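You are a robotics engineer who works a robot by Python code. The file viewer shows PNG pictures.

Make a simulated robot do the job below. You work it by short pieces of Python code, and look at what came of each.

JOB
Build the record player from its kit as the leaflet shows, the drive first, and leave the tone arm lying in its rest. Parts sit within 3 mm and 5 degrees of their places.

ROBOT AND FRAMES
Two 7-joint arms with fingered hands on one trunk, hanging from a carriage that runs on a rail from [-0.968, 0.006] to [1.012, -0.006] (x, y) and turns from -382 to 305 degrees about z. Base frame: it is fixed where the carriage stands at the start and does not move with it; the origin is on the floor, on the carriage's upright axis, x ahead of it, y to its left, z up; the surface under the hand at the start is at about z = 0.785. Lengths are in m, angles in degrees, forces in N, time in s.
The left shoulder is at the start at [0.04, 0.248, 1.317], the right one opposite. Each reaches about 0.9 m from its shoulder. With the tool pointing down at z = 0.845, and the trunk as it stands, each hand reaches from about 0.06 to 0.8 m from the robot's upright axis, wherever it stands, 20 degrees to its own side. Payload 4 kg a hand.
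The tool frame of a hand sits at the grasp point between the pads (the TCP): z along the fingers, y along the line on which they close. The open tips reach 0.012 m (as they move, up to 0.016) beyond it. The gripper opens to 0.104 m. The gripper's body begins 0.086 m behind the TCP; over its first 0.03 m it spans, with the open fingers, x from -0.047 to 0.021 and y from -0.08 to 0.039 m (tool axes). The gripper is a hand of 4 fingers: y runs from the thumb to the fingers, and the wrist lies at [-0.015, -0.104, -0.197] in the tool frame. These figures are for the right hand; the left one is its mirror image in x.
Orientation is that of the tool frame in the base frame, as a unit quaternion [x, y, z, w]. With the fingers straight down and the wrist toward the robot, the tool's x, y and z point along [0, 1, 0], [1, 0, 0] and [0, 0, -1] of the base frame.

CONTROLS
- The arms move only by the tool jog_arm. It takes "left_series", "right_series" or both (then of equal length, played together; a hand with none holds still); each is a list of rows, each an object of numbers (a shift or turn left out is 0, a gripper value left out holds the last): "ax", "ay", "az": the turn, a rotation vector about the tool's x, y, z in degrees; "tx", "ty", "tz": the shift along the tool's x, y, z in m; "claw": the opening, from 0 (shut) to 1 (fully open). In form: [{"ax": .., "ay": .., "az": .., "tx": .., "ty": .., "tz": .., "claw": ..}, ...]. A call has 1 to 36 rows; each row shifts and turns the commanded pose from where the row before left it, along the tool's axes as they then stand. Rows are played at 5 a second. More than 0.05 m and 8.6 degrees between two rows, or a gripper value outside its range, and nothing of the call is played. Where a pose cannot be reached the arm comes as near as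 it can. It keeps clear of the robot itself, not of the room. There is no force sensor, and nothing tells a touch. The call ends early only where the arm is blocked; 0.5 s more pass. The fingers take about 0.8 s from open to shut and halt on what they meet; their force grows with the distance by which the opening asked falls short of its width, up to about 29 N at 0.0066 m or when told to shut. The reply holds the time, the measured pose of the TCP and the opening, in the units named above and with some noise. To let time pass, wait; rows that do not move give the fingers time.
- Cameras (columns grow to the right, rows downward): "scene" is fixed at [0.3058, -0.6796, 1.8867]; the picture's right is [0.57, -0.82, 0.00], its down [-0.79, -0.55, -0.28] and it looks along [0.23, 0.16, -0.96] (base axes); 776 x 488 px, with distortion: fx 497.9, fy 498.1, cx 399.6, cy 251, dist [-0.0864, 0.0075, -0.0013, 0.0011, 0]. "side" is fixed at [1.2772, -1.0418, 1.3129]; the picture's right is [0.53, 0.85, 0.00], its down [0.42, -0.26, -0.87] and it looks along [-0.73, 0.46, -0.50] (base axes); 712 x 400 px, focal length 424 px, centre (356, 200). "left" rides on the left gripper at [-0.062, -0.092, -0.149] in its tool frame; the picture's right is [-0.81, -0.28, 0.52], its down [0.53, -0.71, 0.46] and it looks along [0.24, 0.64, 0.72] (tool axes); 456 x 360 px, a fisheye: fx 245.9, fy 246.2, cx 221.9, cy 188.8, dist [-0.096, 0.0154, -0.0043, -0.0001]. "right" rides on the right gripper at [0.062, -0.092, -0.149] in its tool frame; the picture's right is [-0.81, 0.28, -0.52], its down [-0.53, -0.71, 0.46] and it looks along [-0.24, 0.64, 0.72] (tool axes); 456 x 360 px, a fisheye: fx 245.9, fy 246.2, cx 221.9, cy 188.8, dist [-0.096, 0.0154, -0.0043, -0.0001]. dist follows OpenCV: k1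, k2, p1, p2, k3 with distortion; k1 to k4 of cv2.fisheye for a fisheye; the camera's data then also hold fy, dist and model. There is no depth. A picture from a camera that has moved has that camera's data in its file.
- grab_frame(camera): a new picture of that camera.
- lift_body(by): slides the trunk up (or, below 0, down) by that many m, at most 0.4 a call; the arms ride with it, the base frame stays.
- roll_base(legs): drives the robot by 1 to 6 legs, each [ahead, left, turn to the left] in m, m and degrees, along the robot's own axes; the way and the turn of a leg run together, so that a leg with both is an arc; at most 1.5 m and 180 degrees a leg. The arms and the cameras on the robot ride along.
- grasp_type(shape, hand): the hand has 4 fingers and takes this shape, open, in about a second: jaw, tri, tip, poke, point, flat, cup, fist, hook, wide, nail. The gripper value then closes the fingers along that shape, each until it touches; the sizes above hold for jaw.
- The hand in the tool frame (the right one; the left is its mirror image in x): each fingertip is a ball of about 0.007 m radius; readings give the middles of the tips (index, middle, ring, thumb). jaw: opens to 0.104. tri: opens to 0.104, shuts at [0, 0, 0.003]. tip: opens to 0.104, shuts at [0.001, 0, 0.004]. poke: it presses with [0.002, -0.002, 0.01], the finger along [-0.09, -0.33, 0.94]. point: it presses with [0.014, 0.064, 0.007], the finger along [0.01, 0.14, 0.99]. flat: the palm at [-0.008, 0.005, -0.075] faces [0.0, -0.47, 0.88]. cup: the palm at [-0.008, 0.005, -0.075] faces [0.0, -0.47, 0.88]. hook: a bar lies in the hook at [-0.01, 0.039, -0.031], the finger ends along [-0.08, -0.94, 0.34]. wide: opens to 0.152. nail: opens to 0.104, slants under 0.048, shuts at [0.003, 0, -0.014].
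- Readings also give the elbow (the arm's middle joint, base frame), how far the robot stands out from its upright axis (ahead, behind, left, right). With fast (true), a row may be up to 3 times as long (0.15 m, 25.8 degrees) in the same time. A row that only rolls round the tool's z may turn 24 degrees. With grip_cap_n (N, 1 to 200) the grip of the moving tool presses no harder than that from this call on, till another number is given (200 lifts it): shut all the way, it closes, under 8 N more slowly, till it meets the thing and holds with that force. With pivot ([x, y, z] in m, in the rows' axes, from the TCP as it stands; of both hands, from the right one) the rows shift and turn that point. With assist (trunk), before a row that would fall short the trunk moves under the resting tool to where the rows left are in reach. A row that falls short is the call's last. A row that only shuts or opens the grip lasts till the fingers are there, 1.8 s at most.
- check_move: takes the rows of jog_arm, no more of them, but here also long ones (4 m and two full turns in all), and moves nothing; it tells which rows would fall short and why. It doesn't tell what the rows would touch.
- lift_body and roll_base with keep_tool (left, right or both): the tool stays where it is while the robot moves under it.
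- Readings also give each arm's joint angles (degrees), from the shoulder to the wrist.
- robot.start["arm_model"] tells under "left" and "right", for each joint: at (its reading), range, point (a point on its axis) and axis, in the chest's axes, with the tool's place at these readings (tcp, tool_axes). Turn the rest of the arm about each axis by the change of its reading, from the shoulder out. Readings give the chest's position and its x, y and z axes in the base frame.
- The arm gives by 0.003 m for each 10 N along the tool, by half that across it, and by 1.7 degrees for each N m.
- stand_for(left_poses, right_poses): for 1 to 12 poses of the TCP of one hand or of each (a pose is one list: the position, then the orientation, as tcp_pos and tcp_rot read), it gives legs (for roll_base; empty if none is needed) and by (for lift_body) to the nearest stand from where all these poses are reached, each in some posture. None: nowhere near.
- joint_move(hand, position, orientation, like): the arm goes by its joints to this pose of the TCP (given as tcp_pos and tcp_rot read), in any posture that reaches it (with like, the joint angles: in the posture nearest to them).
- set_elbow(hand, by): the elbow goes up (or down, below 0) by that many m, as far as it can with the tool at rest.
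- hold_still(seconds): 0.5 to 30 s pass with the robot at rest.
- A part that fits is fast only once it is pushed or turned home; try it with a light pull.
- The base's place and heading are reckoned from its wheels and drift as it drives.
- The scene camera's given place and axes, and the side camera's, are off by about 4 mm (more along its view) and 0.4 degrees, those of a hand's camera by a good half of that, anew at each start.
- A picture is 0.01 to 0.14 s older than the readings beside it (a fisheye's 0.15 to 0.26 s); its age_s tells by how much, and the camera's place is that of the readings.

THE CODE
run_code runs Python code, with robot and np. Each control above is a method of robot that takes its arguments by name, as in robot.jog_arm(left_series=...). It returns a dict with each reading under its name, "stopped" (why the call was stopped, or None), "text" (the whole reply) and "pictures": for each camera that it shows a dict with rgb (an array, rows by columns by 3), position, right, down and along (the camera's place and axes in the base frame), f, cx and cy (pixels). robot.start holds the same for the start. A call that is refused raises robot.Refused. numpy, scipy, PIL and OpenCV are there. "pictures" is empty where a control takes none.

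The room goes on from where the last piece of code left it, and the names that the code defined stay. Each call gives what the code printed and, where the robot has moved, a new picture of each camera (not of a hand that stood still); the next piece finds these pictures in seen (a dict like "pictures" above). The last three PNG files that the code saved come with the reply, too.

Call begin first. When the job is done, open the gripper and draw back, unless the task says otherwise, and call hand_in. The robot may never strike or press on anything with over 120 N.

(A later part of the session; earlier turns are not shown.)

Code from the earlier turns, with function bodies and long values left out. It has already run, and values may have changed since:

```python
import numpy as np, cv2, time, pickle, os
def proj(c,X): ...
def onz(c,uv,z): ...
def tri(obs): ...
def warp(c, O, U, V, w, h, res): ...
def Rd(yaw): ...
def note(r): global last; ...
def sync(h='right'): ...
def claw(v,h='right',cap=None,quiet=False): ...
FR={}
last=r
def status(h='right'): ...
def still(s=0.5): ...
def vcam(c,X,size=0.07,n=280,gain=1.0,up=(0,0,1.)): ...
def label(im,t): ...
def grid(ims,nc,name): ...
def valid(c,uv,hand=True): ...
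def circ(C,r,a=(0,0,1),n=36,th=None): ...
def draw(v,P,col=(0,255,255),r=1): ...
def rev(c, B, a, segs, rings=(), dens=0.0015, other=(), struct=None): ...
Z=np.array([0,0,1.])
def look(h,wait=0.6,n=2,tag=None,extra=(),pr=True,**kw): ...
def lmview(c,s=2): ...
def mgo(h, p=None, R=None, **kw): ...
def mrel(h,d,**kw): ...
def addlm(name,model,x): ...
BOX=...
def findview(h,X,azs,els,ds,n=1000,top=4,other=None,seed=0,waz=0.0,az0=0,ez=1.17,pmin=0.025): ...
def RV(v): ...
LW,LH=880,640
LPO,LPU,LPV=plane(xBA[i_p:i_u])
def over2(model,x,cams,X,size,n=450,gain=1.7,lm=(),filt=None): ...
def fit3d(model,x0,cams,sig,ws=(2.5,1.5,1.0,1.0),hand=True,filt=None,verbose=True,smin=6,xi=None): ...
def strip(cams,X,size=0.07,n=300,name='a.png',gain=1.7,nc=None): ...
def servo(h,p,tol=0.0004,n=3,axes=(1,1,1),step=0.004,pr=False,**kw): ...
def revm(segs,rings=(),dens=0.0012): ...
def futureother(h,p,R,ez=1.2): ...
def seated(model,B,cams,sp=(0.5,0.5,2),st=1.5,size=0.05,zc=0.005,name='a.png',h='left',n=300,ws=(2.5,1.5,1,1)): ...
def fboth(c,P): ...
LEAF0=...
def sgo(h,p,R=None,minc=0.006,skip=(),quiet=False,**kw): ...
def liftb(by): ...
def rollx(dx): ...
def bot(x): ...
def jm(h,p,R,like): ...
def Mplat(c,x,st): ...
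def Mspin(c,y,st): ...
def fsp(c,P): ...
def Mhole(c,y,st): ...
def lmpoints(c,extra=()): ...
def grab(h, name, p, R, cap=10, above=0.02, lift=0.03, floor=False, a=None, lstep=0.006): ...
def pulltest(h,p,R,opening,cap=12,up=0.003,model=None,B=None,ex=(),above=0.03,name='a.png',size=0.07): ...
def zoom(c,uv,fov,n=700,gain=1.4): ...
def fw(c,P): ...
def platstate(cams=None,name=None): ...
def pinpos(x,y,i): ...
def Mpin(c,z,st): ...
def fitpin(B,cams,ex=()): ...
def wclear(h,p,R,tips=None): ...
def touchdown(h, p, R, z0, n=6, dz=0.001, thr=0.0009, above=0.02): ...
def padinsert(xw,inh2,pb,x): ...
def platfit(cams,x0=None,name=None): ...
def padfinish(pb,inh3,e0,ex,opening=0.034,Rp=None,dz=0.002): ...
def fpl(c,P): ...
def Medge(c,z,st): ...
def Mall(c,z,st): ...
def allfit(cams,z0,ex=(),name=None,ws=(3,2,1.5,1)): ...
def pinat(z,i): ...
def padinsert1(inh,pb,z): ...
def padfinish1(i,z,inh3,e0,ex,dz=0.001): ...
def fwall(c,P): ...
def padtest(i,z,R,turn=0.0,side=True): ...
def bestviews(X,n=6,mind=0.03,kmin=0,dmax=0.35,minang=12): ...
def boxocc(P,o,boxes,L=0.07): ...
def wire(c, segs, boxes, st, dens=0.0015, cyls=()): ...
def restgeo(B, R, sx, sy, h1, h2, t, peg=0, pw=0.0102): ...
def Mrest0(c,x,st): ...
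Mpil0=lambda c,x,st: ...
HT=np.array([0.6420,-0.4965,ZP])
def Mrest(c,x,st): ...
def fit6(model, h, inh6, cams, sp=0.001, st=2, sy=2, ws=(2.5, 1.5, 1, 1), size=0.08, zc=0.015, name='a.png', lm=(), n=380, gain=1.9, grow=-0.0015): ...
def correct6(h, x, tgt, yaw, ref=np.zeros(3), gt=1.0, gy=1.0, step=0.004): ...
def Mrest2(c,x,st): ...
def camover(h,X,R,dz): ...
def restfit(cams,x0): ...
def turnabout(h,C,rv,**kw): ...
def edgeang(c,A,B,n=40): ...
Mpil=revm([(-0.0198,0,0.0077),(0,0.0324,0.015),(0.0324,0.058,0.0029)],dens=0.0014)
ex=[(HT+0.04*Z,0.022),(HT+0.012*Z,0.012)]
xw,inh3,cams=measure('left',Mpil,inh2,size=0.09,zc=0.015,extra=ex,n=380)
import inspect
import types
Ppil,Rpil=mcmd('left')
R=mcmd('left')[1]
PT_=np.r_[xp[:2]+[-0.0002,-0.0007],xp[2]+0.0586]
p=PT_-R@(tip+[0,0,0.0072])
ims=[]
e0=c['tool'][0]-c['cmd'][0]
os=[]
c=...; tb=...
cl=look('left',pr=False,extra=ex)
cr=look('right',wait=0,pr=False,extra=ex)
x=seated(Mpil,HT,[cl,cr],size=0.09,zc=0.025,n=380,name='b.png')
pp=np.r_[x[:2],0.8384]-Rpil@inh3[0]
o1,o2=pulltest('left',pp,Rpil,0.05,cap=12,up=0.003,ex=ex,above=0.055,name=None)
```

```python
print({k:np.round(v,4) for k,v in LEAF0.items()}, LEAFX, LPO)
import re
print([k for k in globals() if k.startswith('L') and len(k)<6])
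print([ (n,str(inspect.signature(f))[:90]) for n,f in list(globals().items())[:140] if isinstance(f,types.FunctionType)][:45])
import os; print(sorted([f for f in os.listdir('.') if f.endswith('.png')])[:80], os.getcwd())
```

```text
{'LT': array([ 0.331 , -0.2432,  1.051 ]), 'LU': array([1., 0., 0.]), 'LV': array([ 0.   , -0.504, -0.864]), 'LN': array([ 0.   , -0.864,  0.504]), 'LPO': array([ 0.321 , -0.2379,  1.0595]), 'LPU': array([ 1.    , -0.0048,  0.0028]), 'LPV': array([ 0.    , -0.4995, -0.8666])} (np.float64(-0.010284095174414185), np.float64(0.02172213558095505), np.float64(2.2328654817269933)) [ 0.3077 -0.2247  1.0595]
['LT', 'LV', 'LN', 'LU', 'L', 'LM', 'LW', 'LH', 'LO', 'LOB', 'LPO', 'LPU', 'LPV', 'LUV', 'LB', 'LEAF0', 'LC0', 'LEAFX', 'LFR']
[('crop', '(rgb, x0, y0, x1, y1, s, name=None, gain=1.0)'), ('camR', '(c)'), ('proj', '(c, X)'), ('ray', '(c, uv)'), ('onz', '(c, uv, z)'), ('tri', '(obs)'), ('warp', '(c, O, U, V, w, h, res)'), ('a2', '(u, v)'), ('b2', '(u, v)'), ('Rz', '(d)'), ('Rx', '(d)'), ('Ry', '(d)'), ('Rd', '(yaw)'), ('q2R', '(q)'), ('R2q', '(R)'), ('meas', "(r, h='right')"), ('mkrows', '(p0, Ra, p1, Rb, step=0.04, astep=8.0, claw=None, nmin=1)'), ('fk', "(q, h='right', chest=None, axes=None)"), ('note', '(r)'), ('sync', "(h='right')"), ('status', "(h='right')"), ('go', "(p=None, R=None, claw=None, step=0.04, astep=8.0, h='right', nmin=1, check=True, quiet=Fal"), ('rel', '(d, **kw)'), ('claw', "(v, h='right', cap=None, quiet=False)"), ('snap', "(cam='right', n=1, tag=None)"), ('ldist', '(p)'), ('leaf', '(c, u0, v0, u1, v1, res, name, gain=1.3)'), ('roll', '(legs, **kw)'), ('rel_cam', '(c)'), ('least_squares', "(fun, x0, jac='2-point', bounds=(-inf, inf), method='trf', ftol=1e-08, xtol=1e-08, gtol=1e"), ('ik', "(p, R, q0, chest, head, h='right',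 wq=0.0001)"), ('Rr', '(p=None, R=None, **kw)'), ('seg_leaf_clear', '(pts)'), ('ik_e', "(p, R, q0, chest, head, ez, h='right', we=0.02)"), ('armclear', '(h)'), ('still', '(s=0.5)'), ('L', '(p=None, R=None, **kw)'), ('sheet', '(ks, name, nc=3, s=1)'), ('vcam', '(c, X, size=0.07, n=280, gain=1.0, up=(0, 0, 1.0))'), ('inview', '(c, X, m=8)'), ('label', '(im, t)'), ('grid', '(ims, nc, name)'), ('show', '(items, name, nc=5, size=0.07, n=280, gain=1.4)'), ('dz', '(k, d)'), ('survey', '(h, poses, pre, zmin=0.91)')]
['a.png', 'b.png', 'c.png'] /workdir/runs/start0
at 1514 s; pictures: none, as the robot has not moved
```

```python
print(LW,LH,len(FR),[k for k in FR if not (k[0] in 'lr' and k[1:].isdigit())][:120])
def leafbest(u,v,old=True,n=4):
    O,U,V=(LEAF0['LPO'],LEAF0['LPU'],LEAF0['LPV']) if old else (LPO,LPU,LPV); X=O+u*U+v*V; N=np.cross(V,U); out=[]
    for k,c in FR.items():
        if c.get('model')!='fisheye': continue
        P=np.array([X+a*U+b*V for a in(-0.04,0,0.04) for b in(-0.03,0,0.03)])
        d=X-np.asarray(c['position'])
        if d@c['along']<0.02: continue
        uv=proj(c,P)
        if not valid(c,uv).all(): continue
        a=proj(c,np.array([X,X+0.01*U,X+0.01*V])); J=np.c_[a[1]-a[0],a[2]-a[0]]; s=np.linalg.svd(J)[1]
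        out.append((round(s[1],1),round(s[0],1),k))
    return sorted(out,reverse=True)[:n]
for u in (0.06,0.16,0.26,0.36): print(u,leafbest(u,0.25,n=6))
```

```text
880 640 778 ['L0', 'L1', 'L2', 'L3', 'S0', 'D0', 'A0', 'A1', 'A2', 'A3', 'A4', 'A5', 'A6', 'A7', 'A8', 'B0', 'B1', 'B2', 'B3', 'B4', 'C0', 'C1', 'C2', 'C3', 'C4', 'C5', 'C6', 'd', 'S1', 'D1']
0.06 [(np.float64(7.5), np.float64(8.6), 'l289'), (np.float64(7.5), np.float64(8.6), 'l287'), (np.float64(7.3), np.float64(8.5), 'l291'), (np.float64(7.3), np.float64(7.7), 'L0'), (np.float64(7.2), np.float64(8.4), 'l295'), (np.float64(7.2), np.float64(8.4), 'l293')]
0.16 [(np.float64(8.3), np.float64(10.5), 'L1'), (np.float64(8.0), np.float64(13.2), 'l13'), (np.float64(7.9), np.float64(11.5), 'l99'), (np.float64(7.9), np.float64(11.5), 'l98'), (np.float64(7.8), np.float64(12.8), 'l20'), (np.float64(7.8), np.float64(11.3), 'l96')]
0.26 [(np.float64(7.7), np.float64(8.7), 'L2'), (np.float64(6.2), np.float64(6.6), 'l345'), (np.float64(6.1), np.float64(14.7), 'l715'), (np.float64(6.0), np.float64(14.3), 'l714'), (np.float64(5.8), np.float64(13.9), 'l713'), (np.float64(5.7), np.float64(13.6), 'l712')]
0.36 [(np.float64(7.9), np.float64(10.5), 'L3'), (np.float64(7.2), np.float64(7.8), 'l391'), (np.float64(7.0), np.float64(7.7), 'l389'), (np.float64(7.0), np.float64(7.7), 'l387'), (np.float64(7.0), np.float64(7.7), 'l385'), (np.float64(7.0), np.float64(7.7), 'l383')]
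at 1514 s; pictures: none, as the robot has not moved
```

```python
O,U,V=LEAF0['LPO'],LEAF0['LPU'],LEAF0['LPV']
ims=[]
for k,u0 in (('L0',0.0),('L1',0.105),('L2',0.21),('L3',0.32)):
    im=warp(FR[k],O+u0*U+0.205*V,U,V,0.125,0.115,0.00018); ims.append(np.clip(im*1.3,0,255).astype(np.uint8))
grid(ims,2,'a.png')
```

```text
at 1514 s; pictures: none, as the robot has not moved
```

View /workdir/runs/start0/a.png

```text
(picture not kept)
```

```python
ims=[]
for k,u0 in (('L0',0.0),('L1',0.105),('L2',0.21),('L3',0.32)):
    im=warp(FR[k],O+u0*U+0.205*V,U,V,0.125,0.115,5600); ims.append(np.clip(im*1.3,0,255).astype(np.uint8))
print(ims[0].shape); grid(ims,2,'b.png')
```

```text
(1, 1, 3)
at 1514 s; pictures: none, as the robot has not moved
```

```python
import cv2
def warp2(c,O,U,V,w,h,res,gain=1.3):
    nu,nv=int(w/res),int(h/res); uu,vv=np.meshgrid(np.arange(nu)*res,np.arange(nv)*res)
    P=np.asarray(O)+uu.reshape(-1,1)*np.asarray(U)+vv.reshape(-1,1)*np.asarray(V); uv=proj(c,P).reshape(nv,nu,2).astype(np.float32)
    im=cv2.remap(np.asarray(c['rgb']).astype(np.float32),uv[...,0],uv[...,1],cv2.INTER_CUBIC)
    return np.clip(im*gain,0,255).astype(np.uint8)
ims=[warp2(FR[k],O+u0*U+0.205*V,U,V,0.125,0.115,0.00018) for k,u0 in (('L0',0.0),('L1',0.105),('L2',0.21),('L3',0.32))]
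grid(ims,2,'b.png')
```

```text
at 1514 s; pictures: b.png
```

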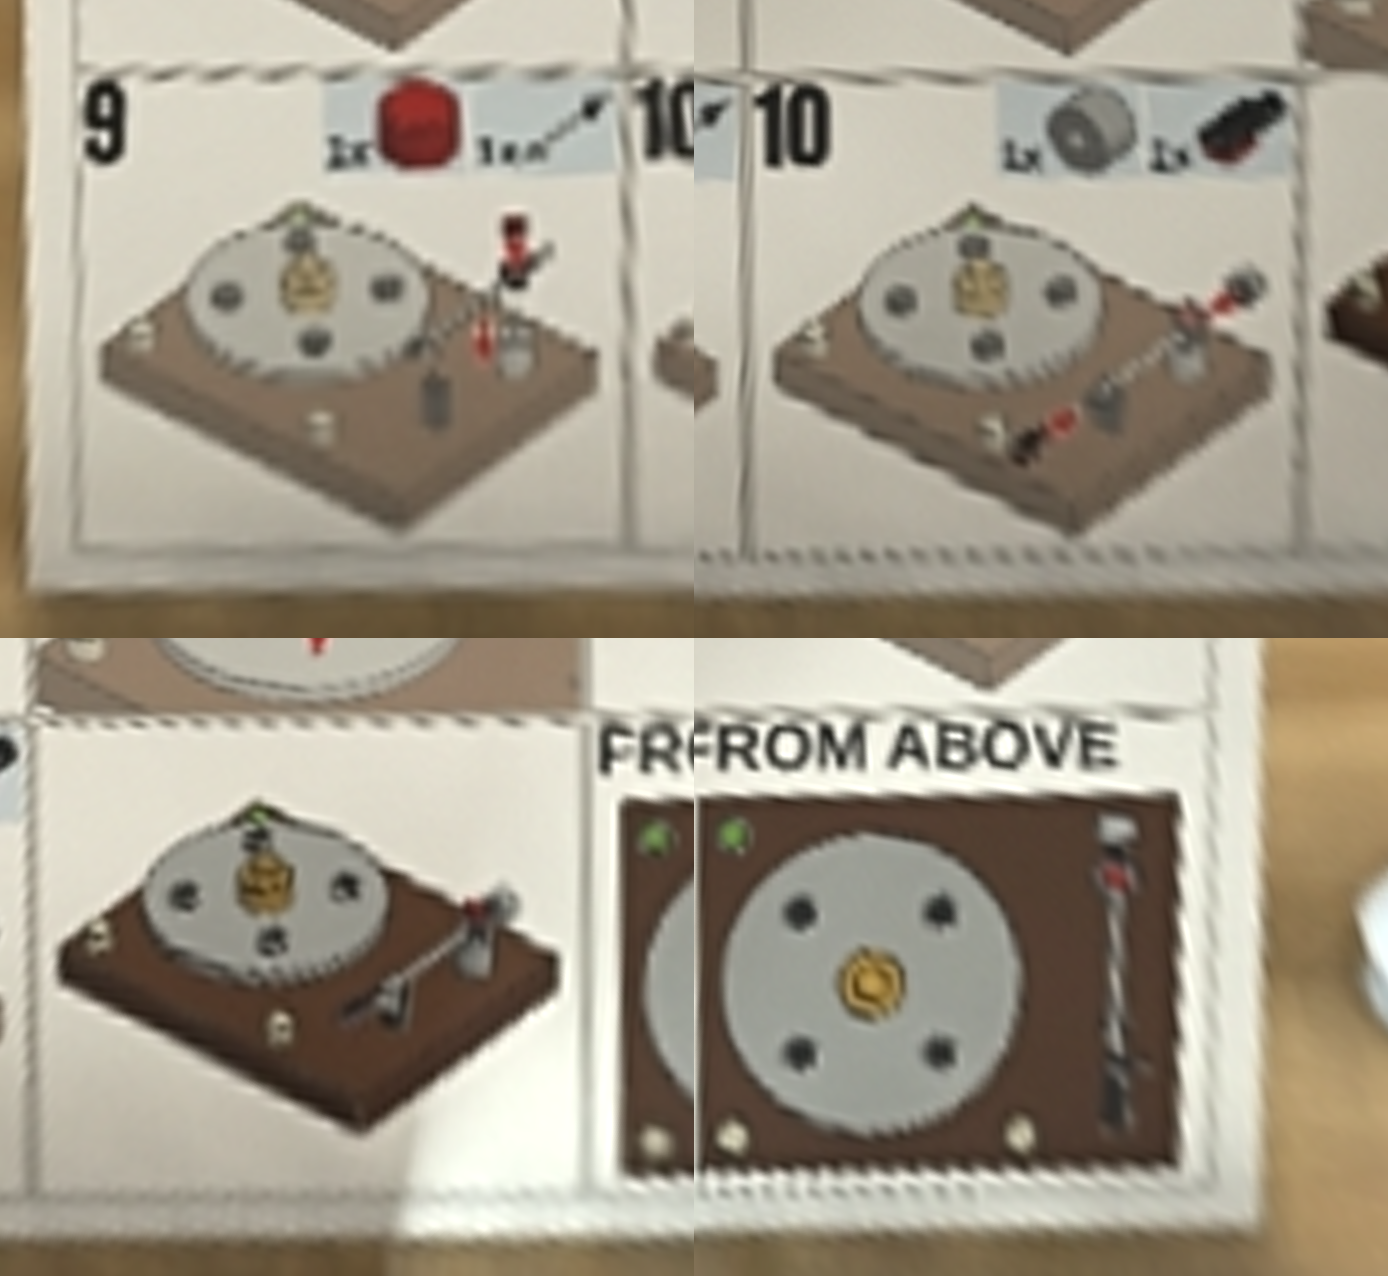

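```python
XA=np.array([0.24,-0.457,0.825])
for X in ([0.18,-0.457,0.825],[0.32,-0.457,0.825]):
    print(bestviews(np.array(X),8))
ks=bestviews(XA,6); print(ks,[np.round(FR[k]['position'],3) for k in ks])
grid([label(vcam(FR[k],XA,0.26,640,1.5)['rgb'],k) for k in ks[:4]],2,'a.png')
```

```text
['C5', 'C6', 'r228', 'l637', 'r398', 'l229', 'l279']
['r6', 'C4', 'l637', 'l43', 'C3', 'C5', 'l229', 'l72']
['r6', 'C3', 'C5', 'C4', 'l637', 'C6'] [array([ 0.256, -0.514,  1.026]), array([ 0.253, -0.45 ,  1.042]), array([ 0.195, -0.422,  1.042]), array([ 0.343, -0.436,  1.041]), array([ 0.418, -0.408,  1.014]), array([ 0.07 , -0.402,  1.041])]
at 1514 s; pictures: a.png
```

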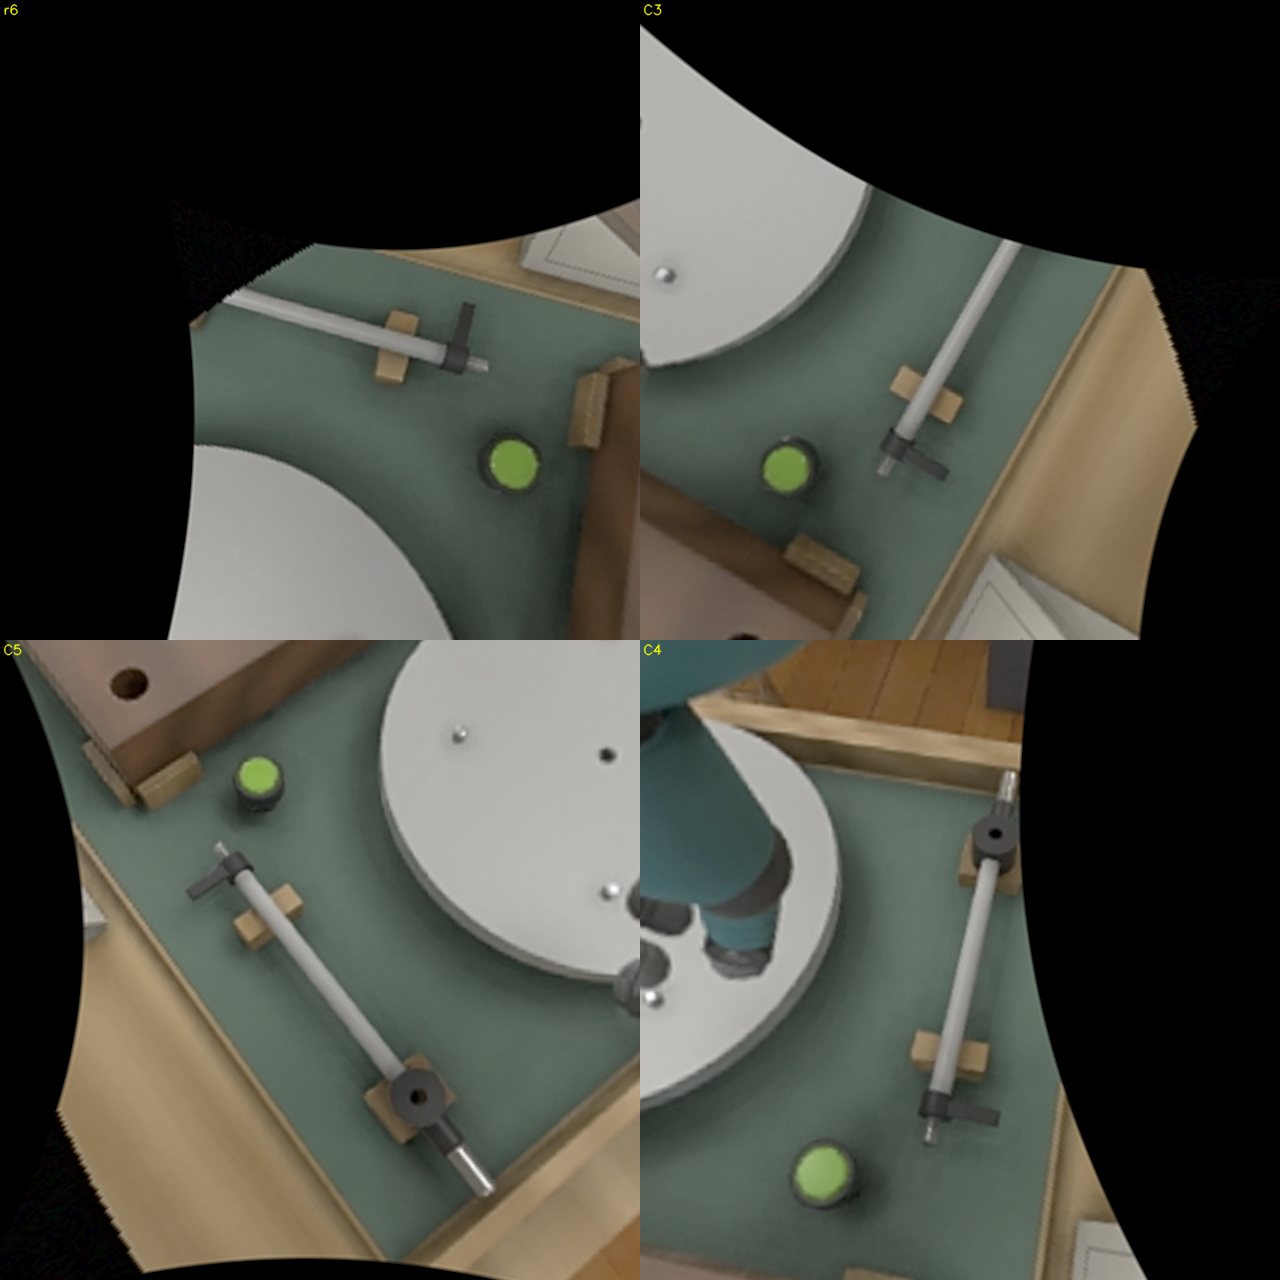

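```python
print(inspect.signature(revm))
def Mpd(c,x,st):
    B=x[:3]; a=RV([x[3],x[4],0])@Z
    return revm([(0,x[6],x[5]),(x[6],x[7],x[8])])(c,x[:5],st)
try:
    print(Mpil.__closure__ and [cl_.cell_contents for cl_ in Mpil.__closure__])
except Exception as e: print(e)
sd=seen['side']
for uv,z in (((275,95),0.75),((265,205),0.0),((200,60),0.85),((232,157),0.785),((103,210),0.6)): print(uv,onz(sd,uv,z))
print(last['robot x, y, heading'],{k:v for k,v in last.items() if 'stand' in k or 'reach' in k or 'out' in k})
```

```text
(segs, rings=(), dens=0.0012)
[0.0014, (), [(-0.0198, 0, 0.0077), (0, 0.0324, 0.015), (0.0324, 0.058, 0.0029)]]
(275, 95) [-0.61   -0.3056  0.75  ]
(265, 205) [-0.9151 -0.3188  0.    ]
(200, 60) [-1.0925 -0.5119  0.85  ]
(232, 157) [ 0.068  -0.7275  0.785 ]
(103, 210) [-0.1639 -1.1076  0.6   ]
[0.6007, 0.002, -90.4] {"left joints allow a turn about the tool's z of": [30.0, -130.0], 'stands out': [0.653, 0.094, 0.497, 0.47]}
at 1514 s; pictures: none, as the robot has not moved
```

```python
cams=[FR[k] for k in ('l723','r724','l739','r740') if k in FR]; print([c['tag'] for c in cams])
def Mpd(c,x,st): return revm([(0,x[6],x[5]),(x[6],x[7],x[8])],(),0.0014)(c,x[:5],st)
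xd=fit3d(Mpd,np.r_[0.642,-0.4964,0.8390,0,0,0.015,0.0324,0.058,0.0029],cams,[0.0005,0.0005,0.002,1,1,0.0005,0.002,0.002,0.0003],hand=False,filt=fboth)
print(xd, 'body top',xd[2]+xd[6],'pin top',xd[2]+xd[7])
grid(over2(Mpd,xd,cams[:2],xd[:3]+0.03*Z,0.08,n=380),4,'a.png')
XPIL=xd.copy(); BOX['pillar']=(0.626,0.658,-0.5125,-0.4805,0.899)
liftb(0.12)
jm('right',np.array([0.35,-0.50,1.10]),Rd(-70),[90,65,-115,112,49,-34,50])
sgo('left',[0.80,-0.52,1.08],Rd(-90))
```

```text
['l723', 'r724', 'l739', 'r740']
  fit n [145, 155, 172, 143] med 0.24
[ 0.6418 -0.4967  0.8387  0.0414 -0.1669  0.0151  0.0333  0.0594  0.0027] body top 0.8720196108332905 pin top 0.8981426517095925
lift 0.12 chest 1.3257 -> 1.4435 t 1515.5
R t 1518.5 pos [ 0.3494 -0.4999  1.1004] err [-0.6  0.1  0.4] rot [ 0.  -0.1  0.1] w 0.0566 q [84, 69, -109, 118, 48, -41, 49] chz 1.4482 elbz 1.4265 clr 0.291 
L t 1520.3 pos [ 0.7994 -0.5195  1.0823] err [-0.6  1.   2.3] rot [0.  0.3 0.2] w 0.0503 q [69, 58, -94, 117, 33, -63, 76] chz 1.445 elbz 1.3707 clr 0.309
at 1520 s; pictures: scene, right, left, side, a.png
```

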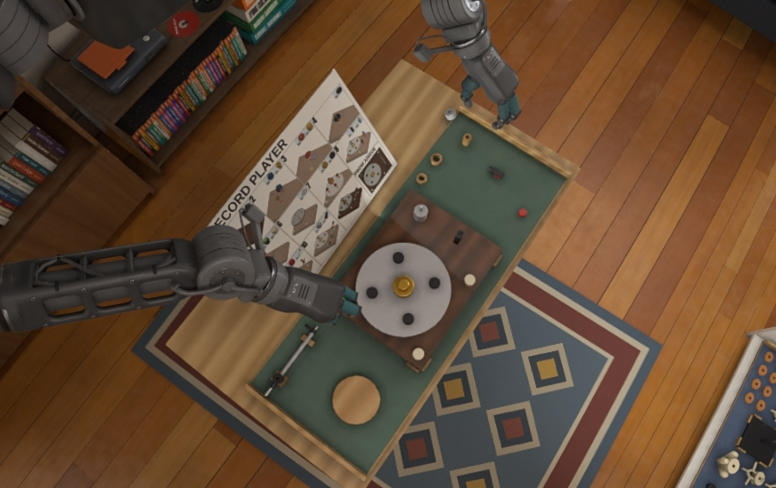

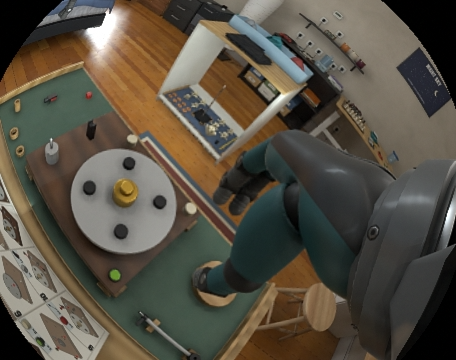

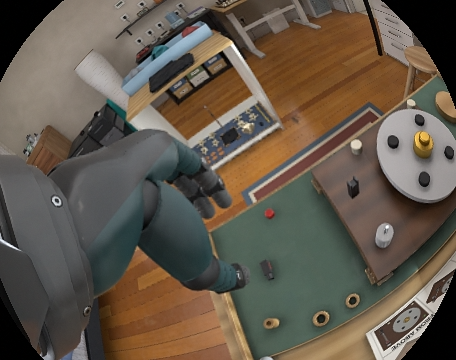

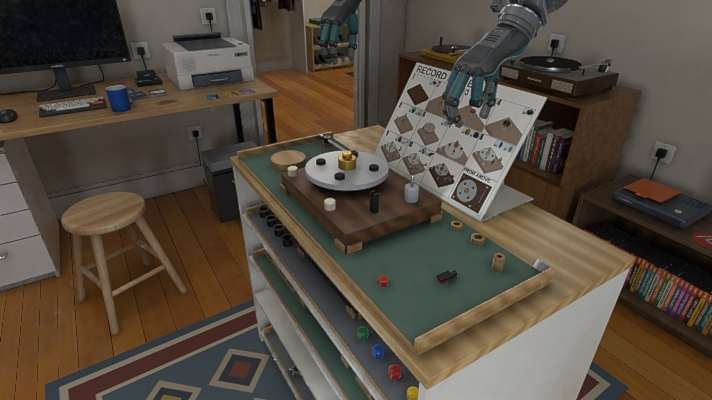

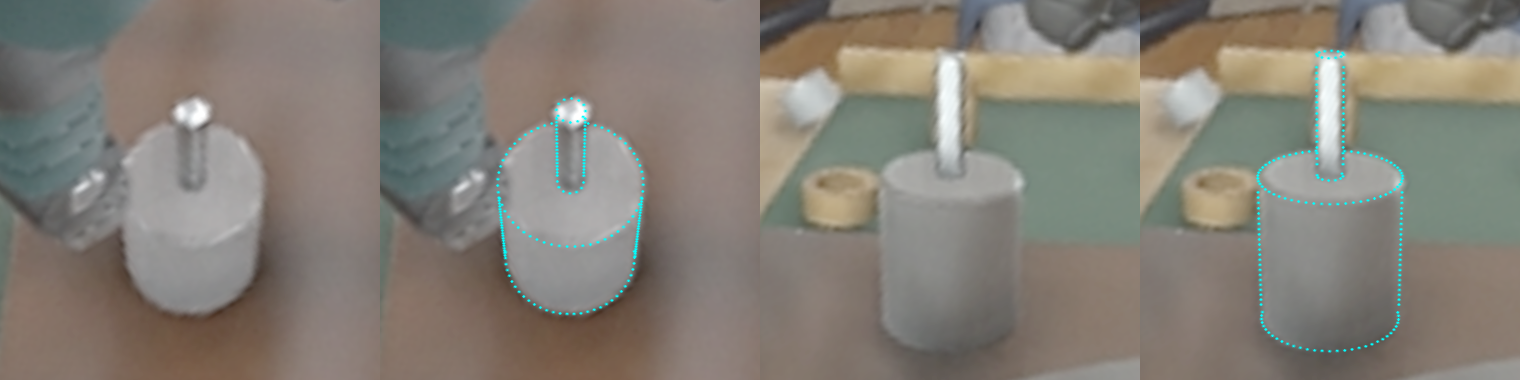

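```python
Mpil2=revm([(0,0.0333,0.0151),(0.0333,0.0594,0.0028)],(),0.0014); XP5=np.r_[XPIL[:3],0,0]
addlm('pillar_in',Mpil2,XP5)
rollx(-0.60); still(0.5)
cl=look('left'); cr=look('right',wait=0); status('left'); status('right')
grid([lmview(cl),lmview(cr)],2,'a.png') if lmview(cl) is not None else None
```

```text
roll -> [-0.0057, 0.0007, -90.4] None dt 3.6
l749 tool [ 0.1922 -0.5161  1.0827] -cmd [-7.77  0.29  2.74] [-0.18  0.31 -0.08] -avg [ 0.59 -0.22  0.38] q (47, 0, 0.08)
r750 tool [-0.2579 -0.4961  1.1009] -cmd [-7.92 -0.21  0.94] [ 0.06 -0.11 -0.03] -avg [0.02 0.02 0.01] q (1, 0, 0.65)
L t 1525.0 pos [ 0.1931 -0.5171  1.0818] err [-6.9 -0.2  1.8] rot [-0.2  0.3 -0. ] w 0.0503 q [69, 58, -94, 117, 33, -63, 76] chz 1.4451 elbz 1.3714 clr 0.288 
R t 1525.0 pos [-0.2577 -0.4972  1.1003] err [-7.7 -0.8  0.3] rot [ 0.  -0.1  0. ] w 0.0566 q [89, 68, -113, 119, 48, -40, 50] chz 1.4451 elbz 1.4295 clr 0.679
at 1525 s; pictures: scene, right, left, side, a.png
```

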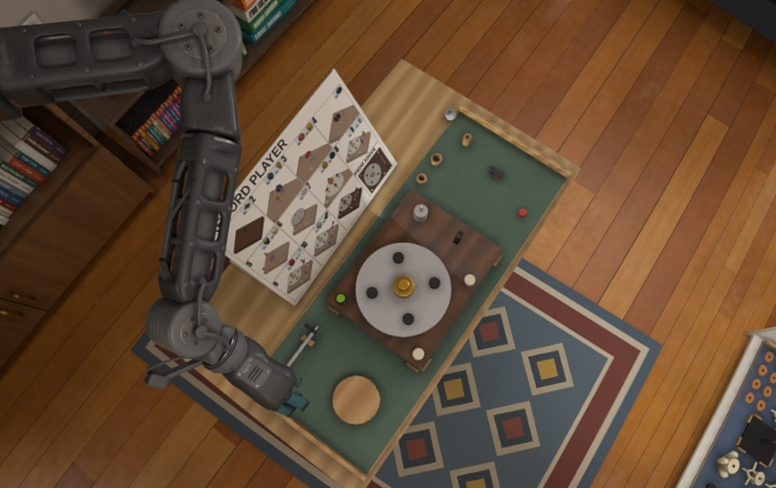

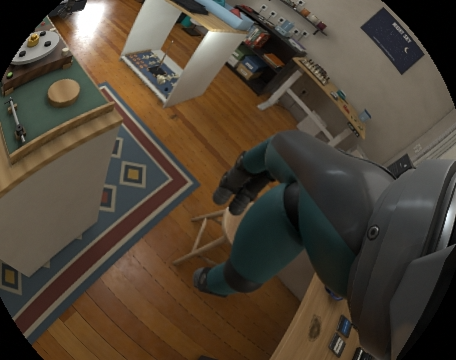

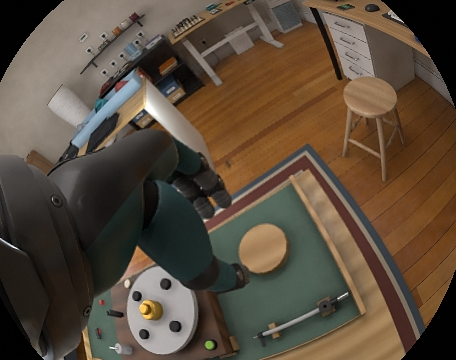

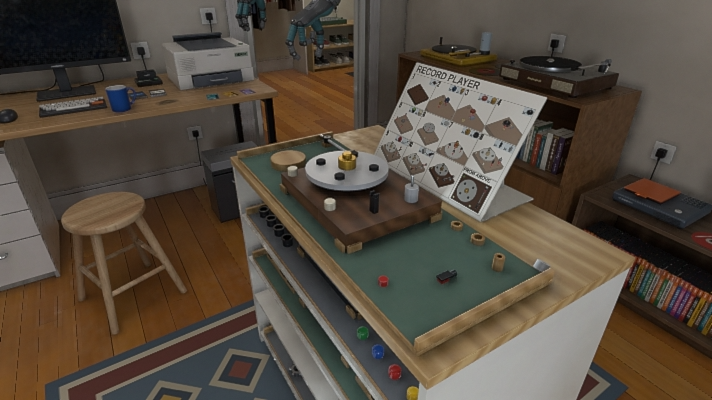

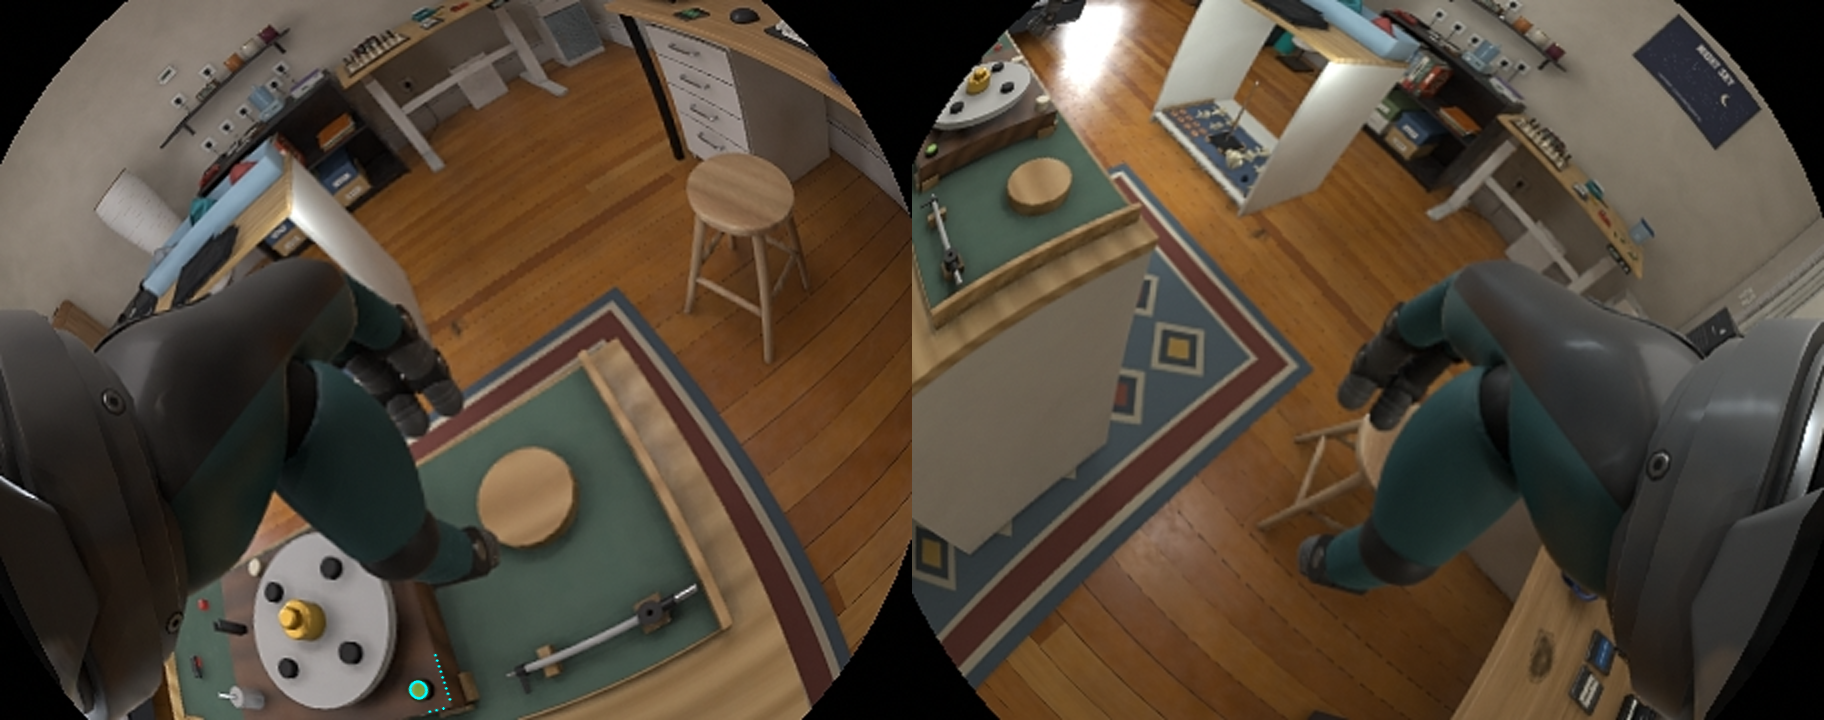

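```python
sync('left'); sync('right'); liftb(-0.09)
tv=[]
for P in ([0.30,-0.55,0.885],[0.245,-0.55,0.865],[0.19,-0.47,0.875]):
    sgo('left',P,Rd(-90)); tv.append(look('left'))
XH=np.array([0.18,-0.457,0.825])
vs=findview('right',XH,(140,270),(15,35),(0.13,0.19),n=1500,top=5,other=futureother('left',XH+[0,0,0.0],Rd(-90)))
grid([label(vcam(c,XA,0.24,600,1.5)['rgb'],c['tag']) for c in tv],3,'a.png')
```

```text
lift -0.09 chest 1.4451 -> 1.3543 t 1526.7
L t 1529.2 pos [ 0.2968 -0.5491  0.8854] err [-3.2  1.4  0.4] rot [ 0.1 -0.1 -0.1] w 0.0503 q [62, 60, -98, 98, 29, -41, 72] chz 1.3536 elbz 1.2607 clr 0.160 
l751 tool [ 0.2971 -0.5495  0.8856] -cmd [-2.9   0.54  0.64] [ 0.19 -0.11 -0.13] -avg [ 0.12 -0.94  0.06] q (19, 0, 0.22)
   guard left elbow 1.239 -> 1.305 clear 0.187
L t 1532.6 pos [ 0.2448 -0.5492  0.8657] err [-0.2  1.3  0.7] rot [ 0.3 -0.1 -0. ] w 0.0503 q [83, 46, -129, 96, 23, -39, 98] chz 1.3571 elbz 1.3047 clr 0.193 
l752 tool [ 0.2444 -0.5489  0.8655] -cmd [-0.61  1.15  0.47] [ 0.24 -0.03 -0.07] -avg [0. 0. 0.] q (0, 0, 0)
   guard left elbow 1.284 -> 1.351 clear 0.179
L t 1536.9 pos [ 0.1903 -0.4706  0.8761] err [ 0.3 -0.1  1.1] rot [ 0.2 -0.1 -0. ] w 0.0503 q [96, 37, -147, 113, 16, -49, 123] chz 1.3502 elbz 1.3515 clr 0.166 
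l753 tool [ 0.1903 -0.4696  0.876 ] -cmd [0.29 0.41 1.03] [ 0.23 -0.13 -0.07] -avg [ 0.32 -0.05  0.39] q (52, 0, 0.16)
  future [  64.   47. -115.  107.   10.  -55.  102.] 0.0
none of 0
at 1537 s; pictures: scene, right, left, side, a.png
```

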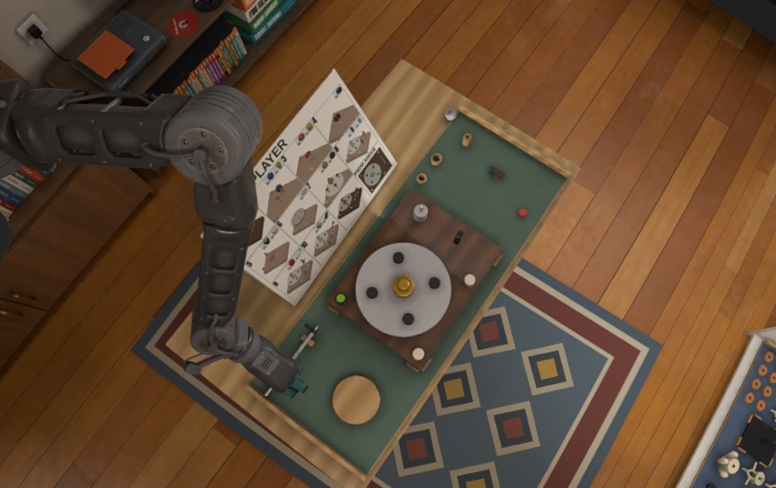

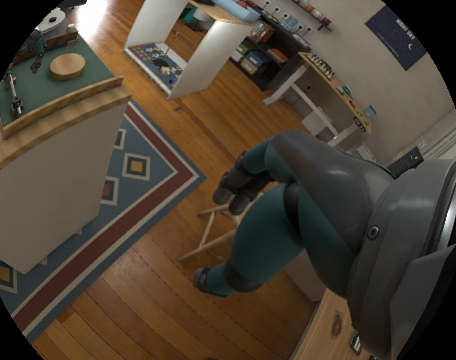

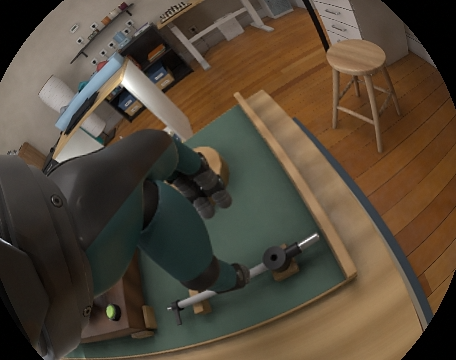

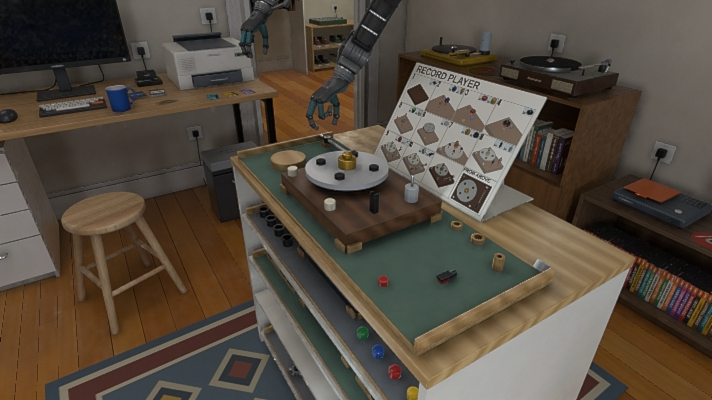

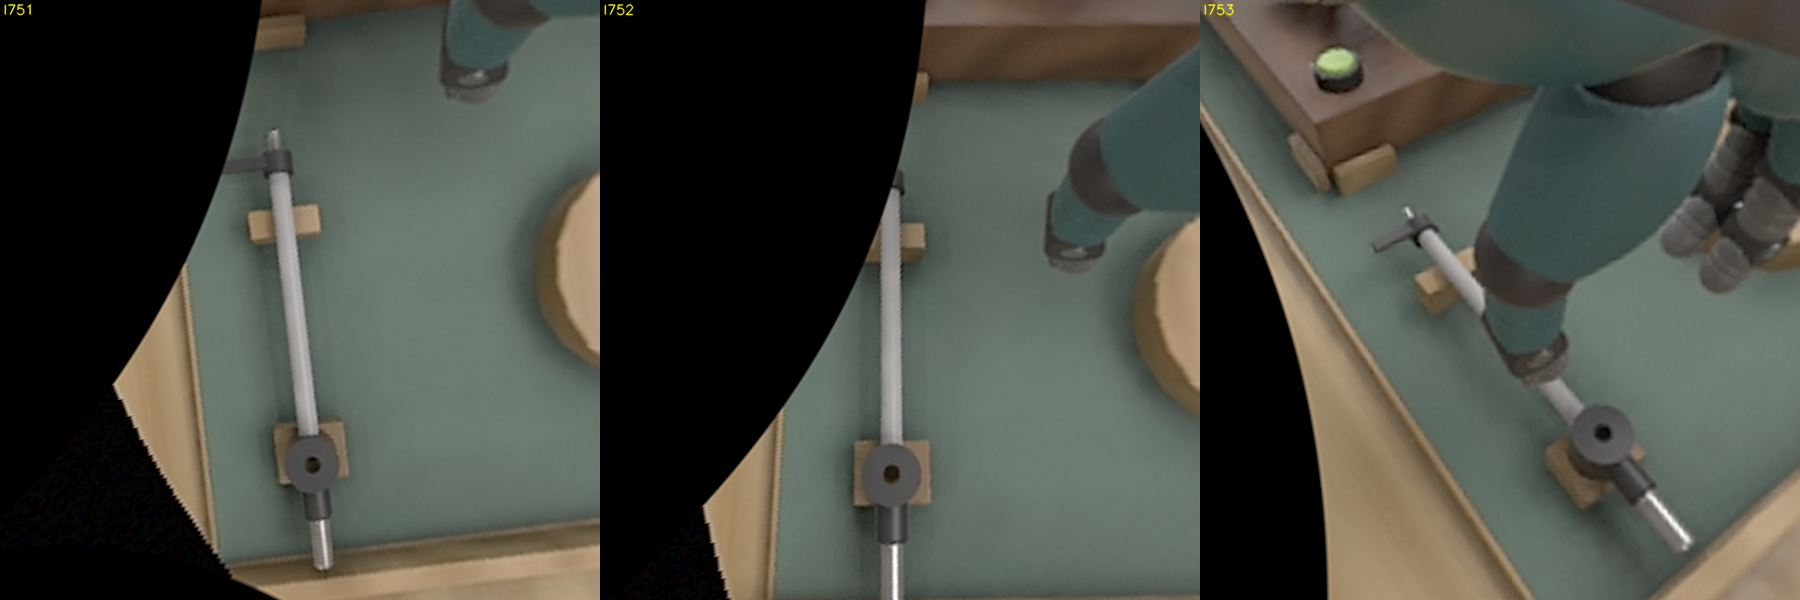

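```python
cs=tv+[FR['C4'],FR['C5'],FR['C6']]
VH_=[vcam(c,np.array([0.165,-0.457,0.825]),0.075,450,1.6) for c in cs]
grid([label(v['rgb'].copy(),c.get('tag','')) for v,c in zip(VH_,cs)],3,'a.png')
cs2=[tv[0],tv[2],FR['C3'],FR['C4'],FR['C5'],FR['r6']]
VF_=[vcam(c,np.array([0.31,-0.452,0.82]),0.06,450,1.6) for c in cs2]
grid([label(v['rgb'].copy(),c.get('tag','')) for v,c in zip(VF_,cs2)],3,'b.png')
```

```text
at 1537 s; pictures: a.png, b.png
```

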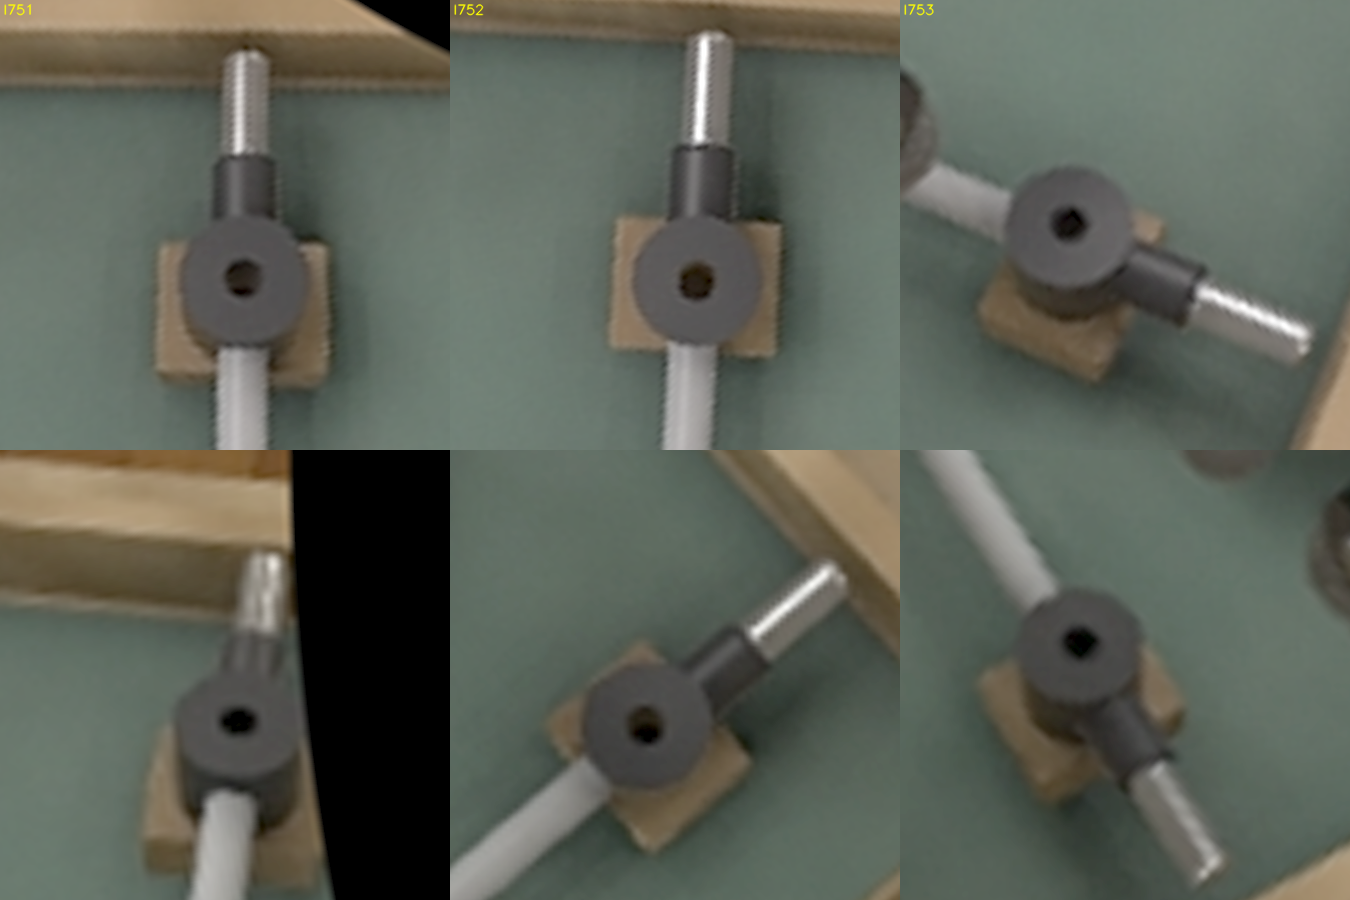

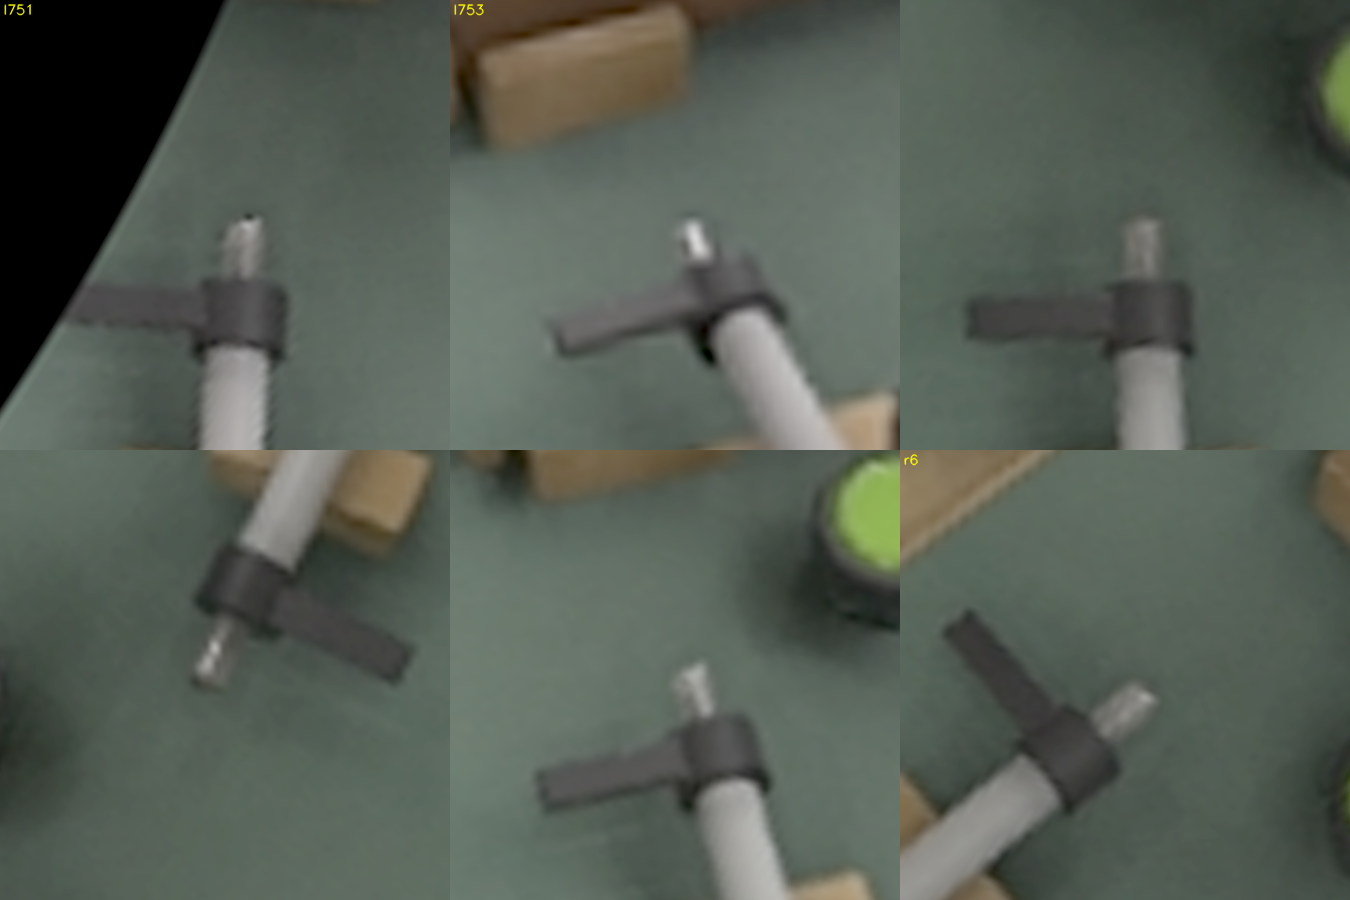

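```python
def T_(V,pts): 
    r=tri([(V[i],np.array(p,float)) for i,p in pts.items()]); return r
print('hubtop',T_(VH_,{0:(244,277),1:(247,282),2:(170,223),3:(238,270),4:(197,274),5:(180,191)}))
print('rear end',T_(VH_,{0:(247,56),1:(259,34),2:(402,345),4:(383,125),5:(309,418)}))
print('sleeve end',T_(VH_,{0:(246,160),1:(253,147),2:(295,298),4:(305,192),5:(246,317)}))
print('front end',T_(VF_,{0:(246,224),1:(240,228),2:(243,222),3:(208,222),4:(241,224),5:(243,243)}))
print('collar c',T_(VF_,{0:(242,318),1:(282,303),2:(250,316),3:(245,142),4:(274,308),5:(170,307)}))
print('lift tip',T_(VF_,{1:(107,336),2:(70,318),3:(405,214),4:(90,342),5:(57,170)}))
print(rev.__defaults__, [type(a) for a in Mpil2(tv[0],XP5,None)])
```

```text
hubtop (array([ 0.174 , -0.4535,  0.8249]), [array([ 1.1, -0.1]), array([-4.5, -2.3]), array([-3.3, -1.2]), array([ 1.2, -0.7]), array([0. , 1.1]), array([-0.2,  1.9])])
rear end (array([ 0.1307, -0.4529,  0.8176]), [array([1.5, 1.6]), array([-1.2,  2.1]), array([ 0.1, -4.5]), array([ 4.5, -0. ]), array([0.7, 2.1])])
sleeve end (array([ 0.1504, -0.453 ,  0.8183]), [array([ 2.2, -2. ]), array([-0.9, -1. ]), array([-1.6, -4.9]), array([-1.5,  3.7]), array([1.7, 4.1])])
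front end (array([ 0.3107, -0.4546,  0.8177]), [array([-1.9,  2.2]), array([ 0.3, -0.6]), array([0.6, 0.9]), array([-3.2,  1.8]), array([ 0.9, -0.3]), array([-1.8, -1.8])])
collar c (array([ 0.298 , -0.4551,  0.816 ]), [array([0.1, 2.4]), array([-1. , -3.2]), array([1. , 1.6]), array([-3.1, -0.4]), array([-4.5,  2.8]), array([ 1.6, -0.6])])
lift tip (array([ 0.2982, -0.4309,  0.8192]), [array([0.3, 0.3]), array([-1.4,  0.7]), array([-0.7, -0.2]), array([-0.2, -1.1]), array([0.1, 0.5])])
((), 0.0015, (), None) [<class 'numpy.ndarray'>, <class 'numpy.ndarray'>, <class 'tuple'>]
at 1537 s; pictures: none, as the robot has not moved
```

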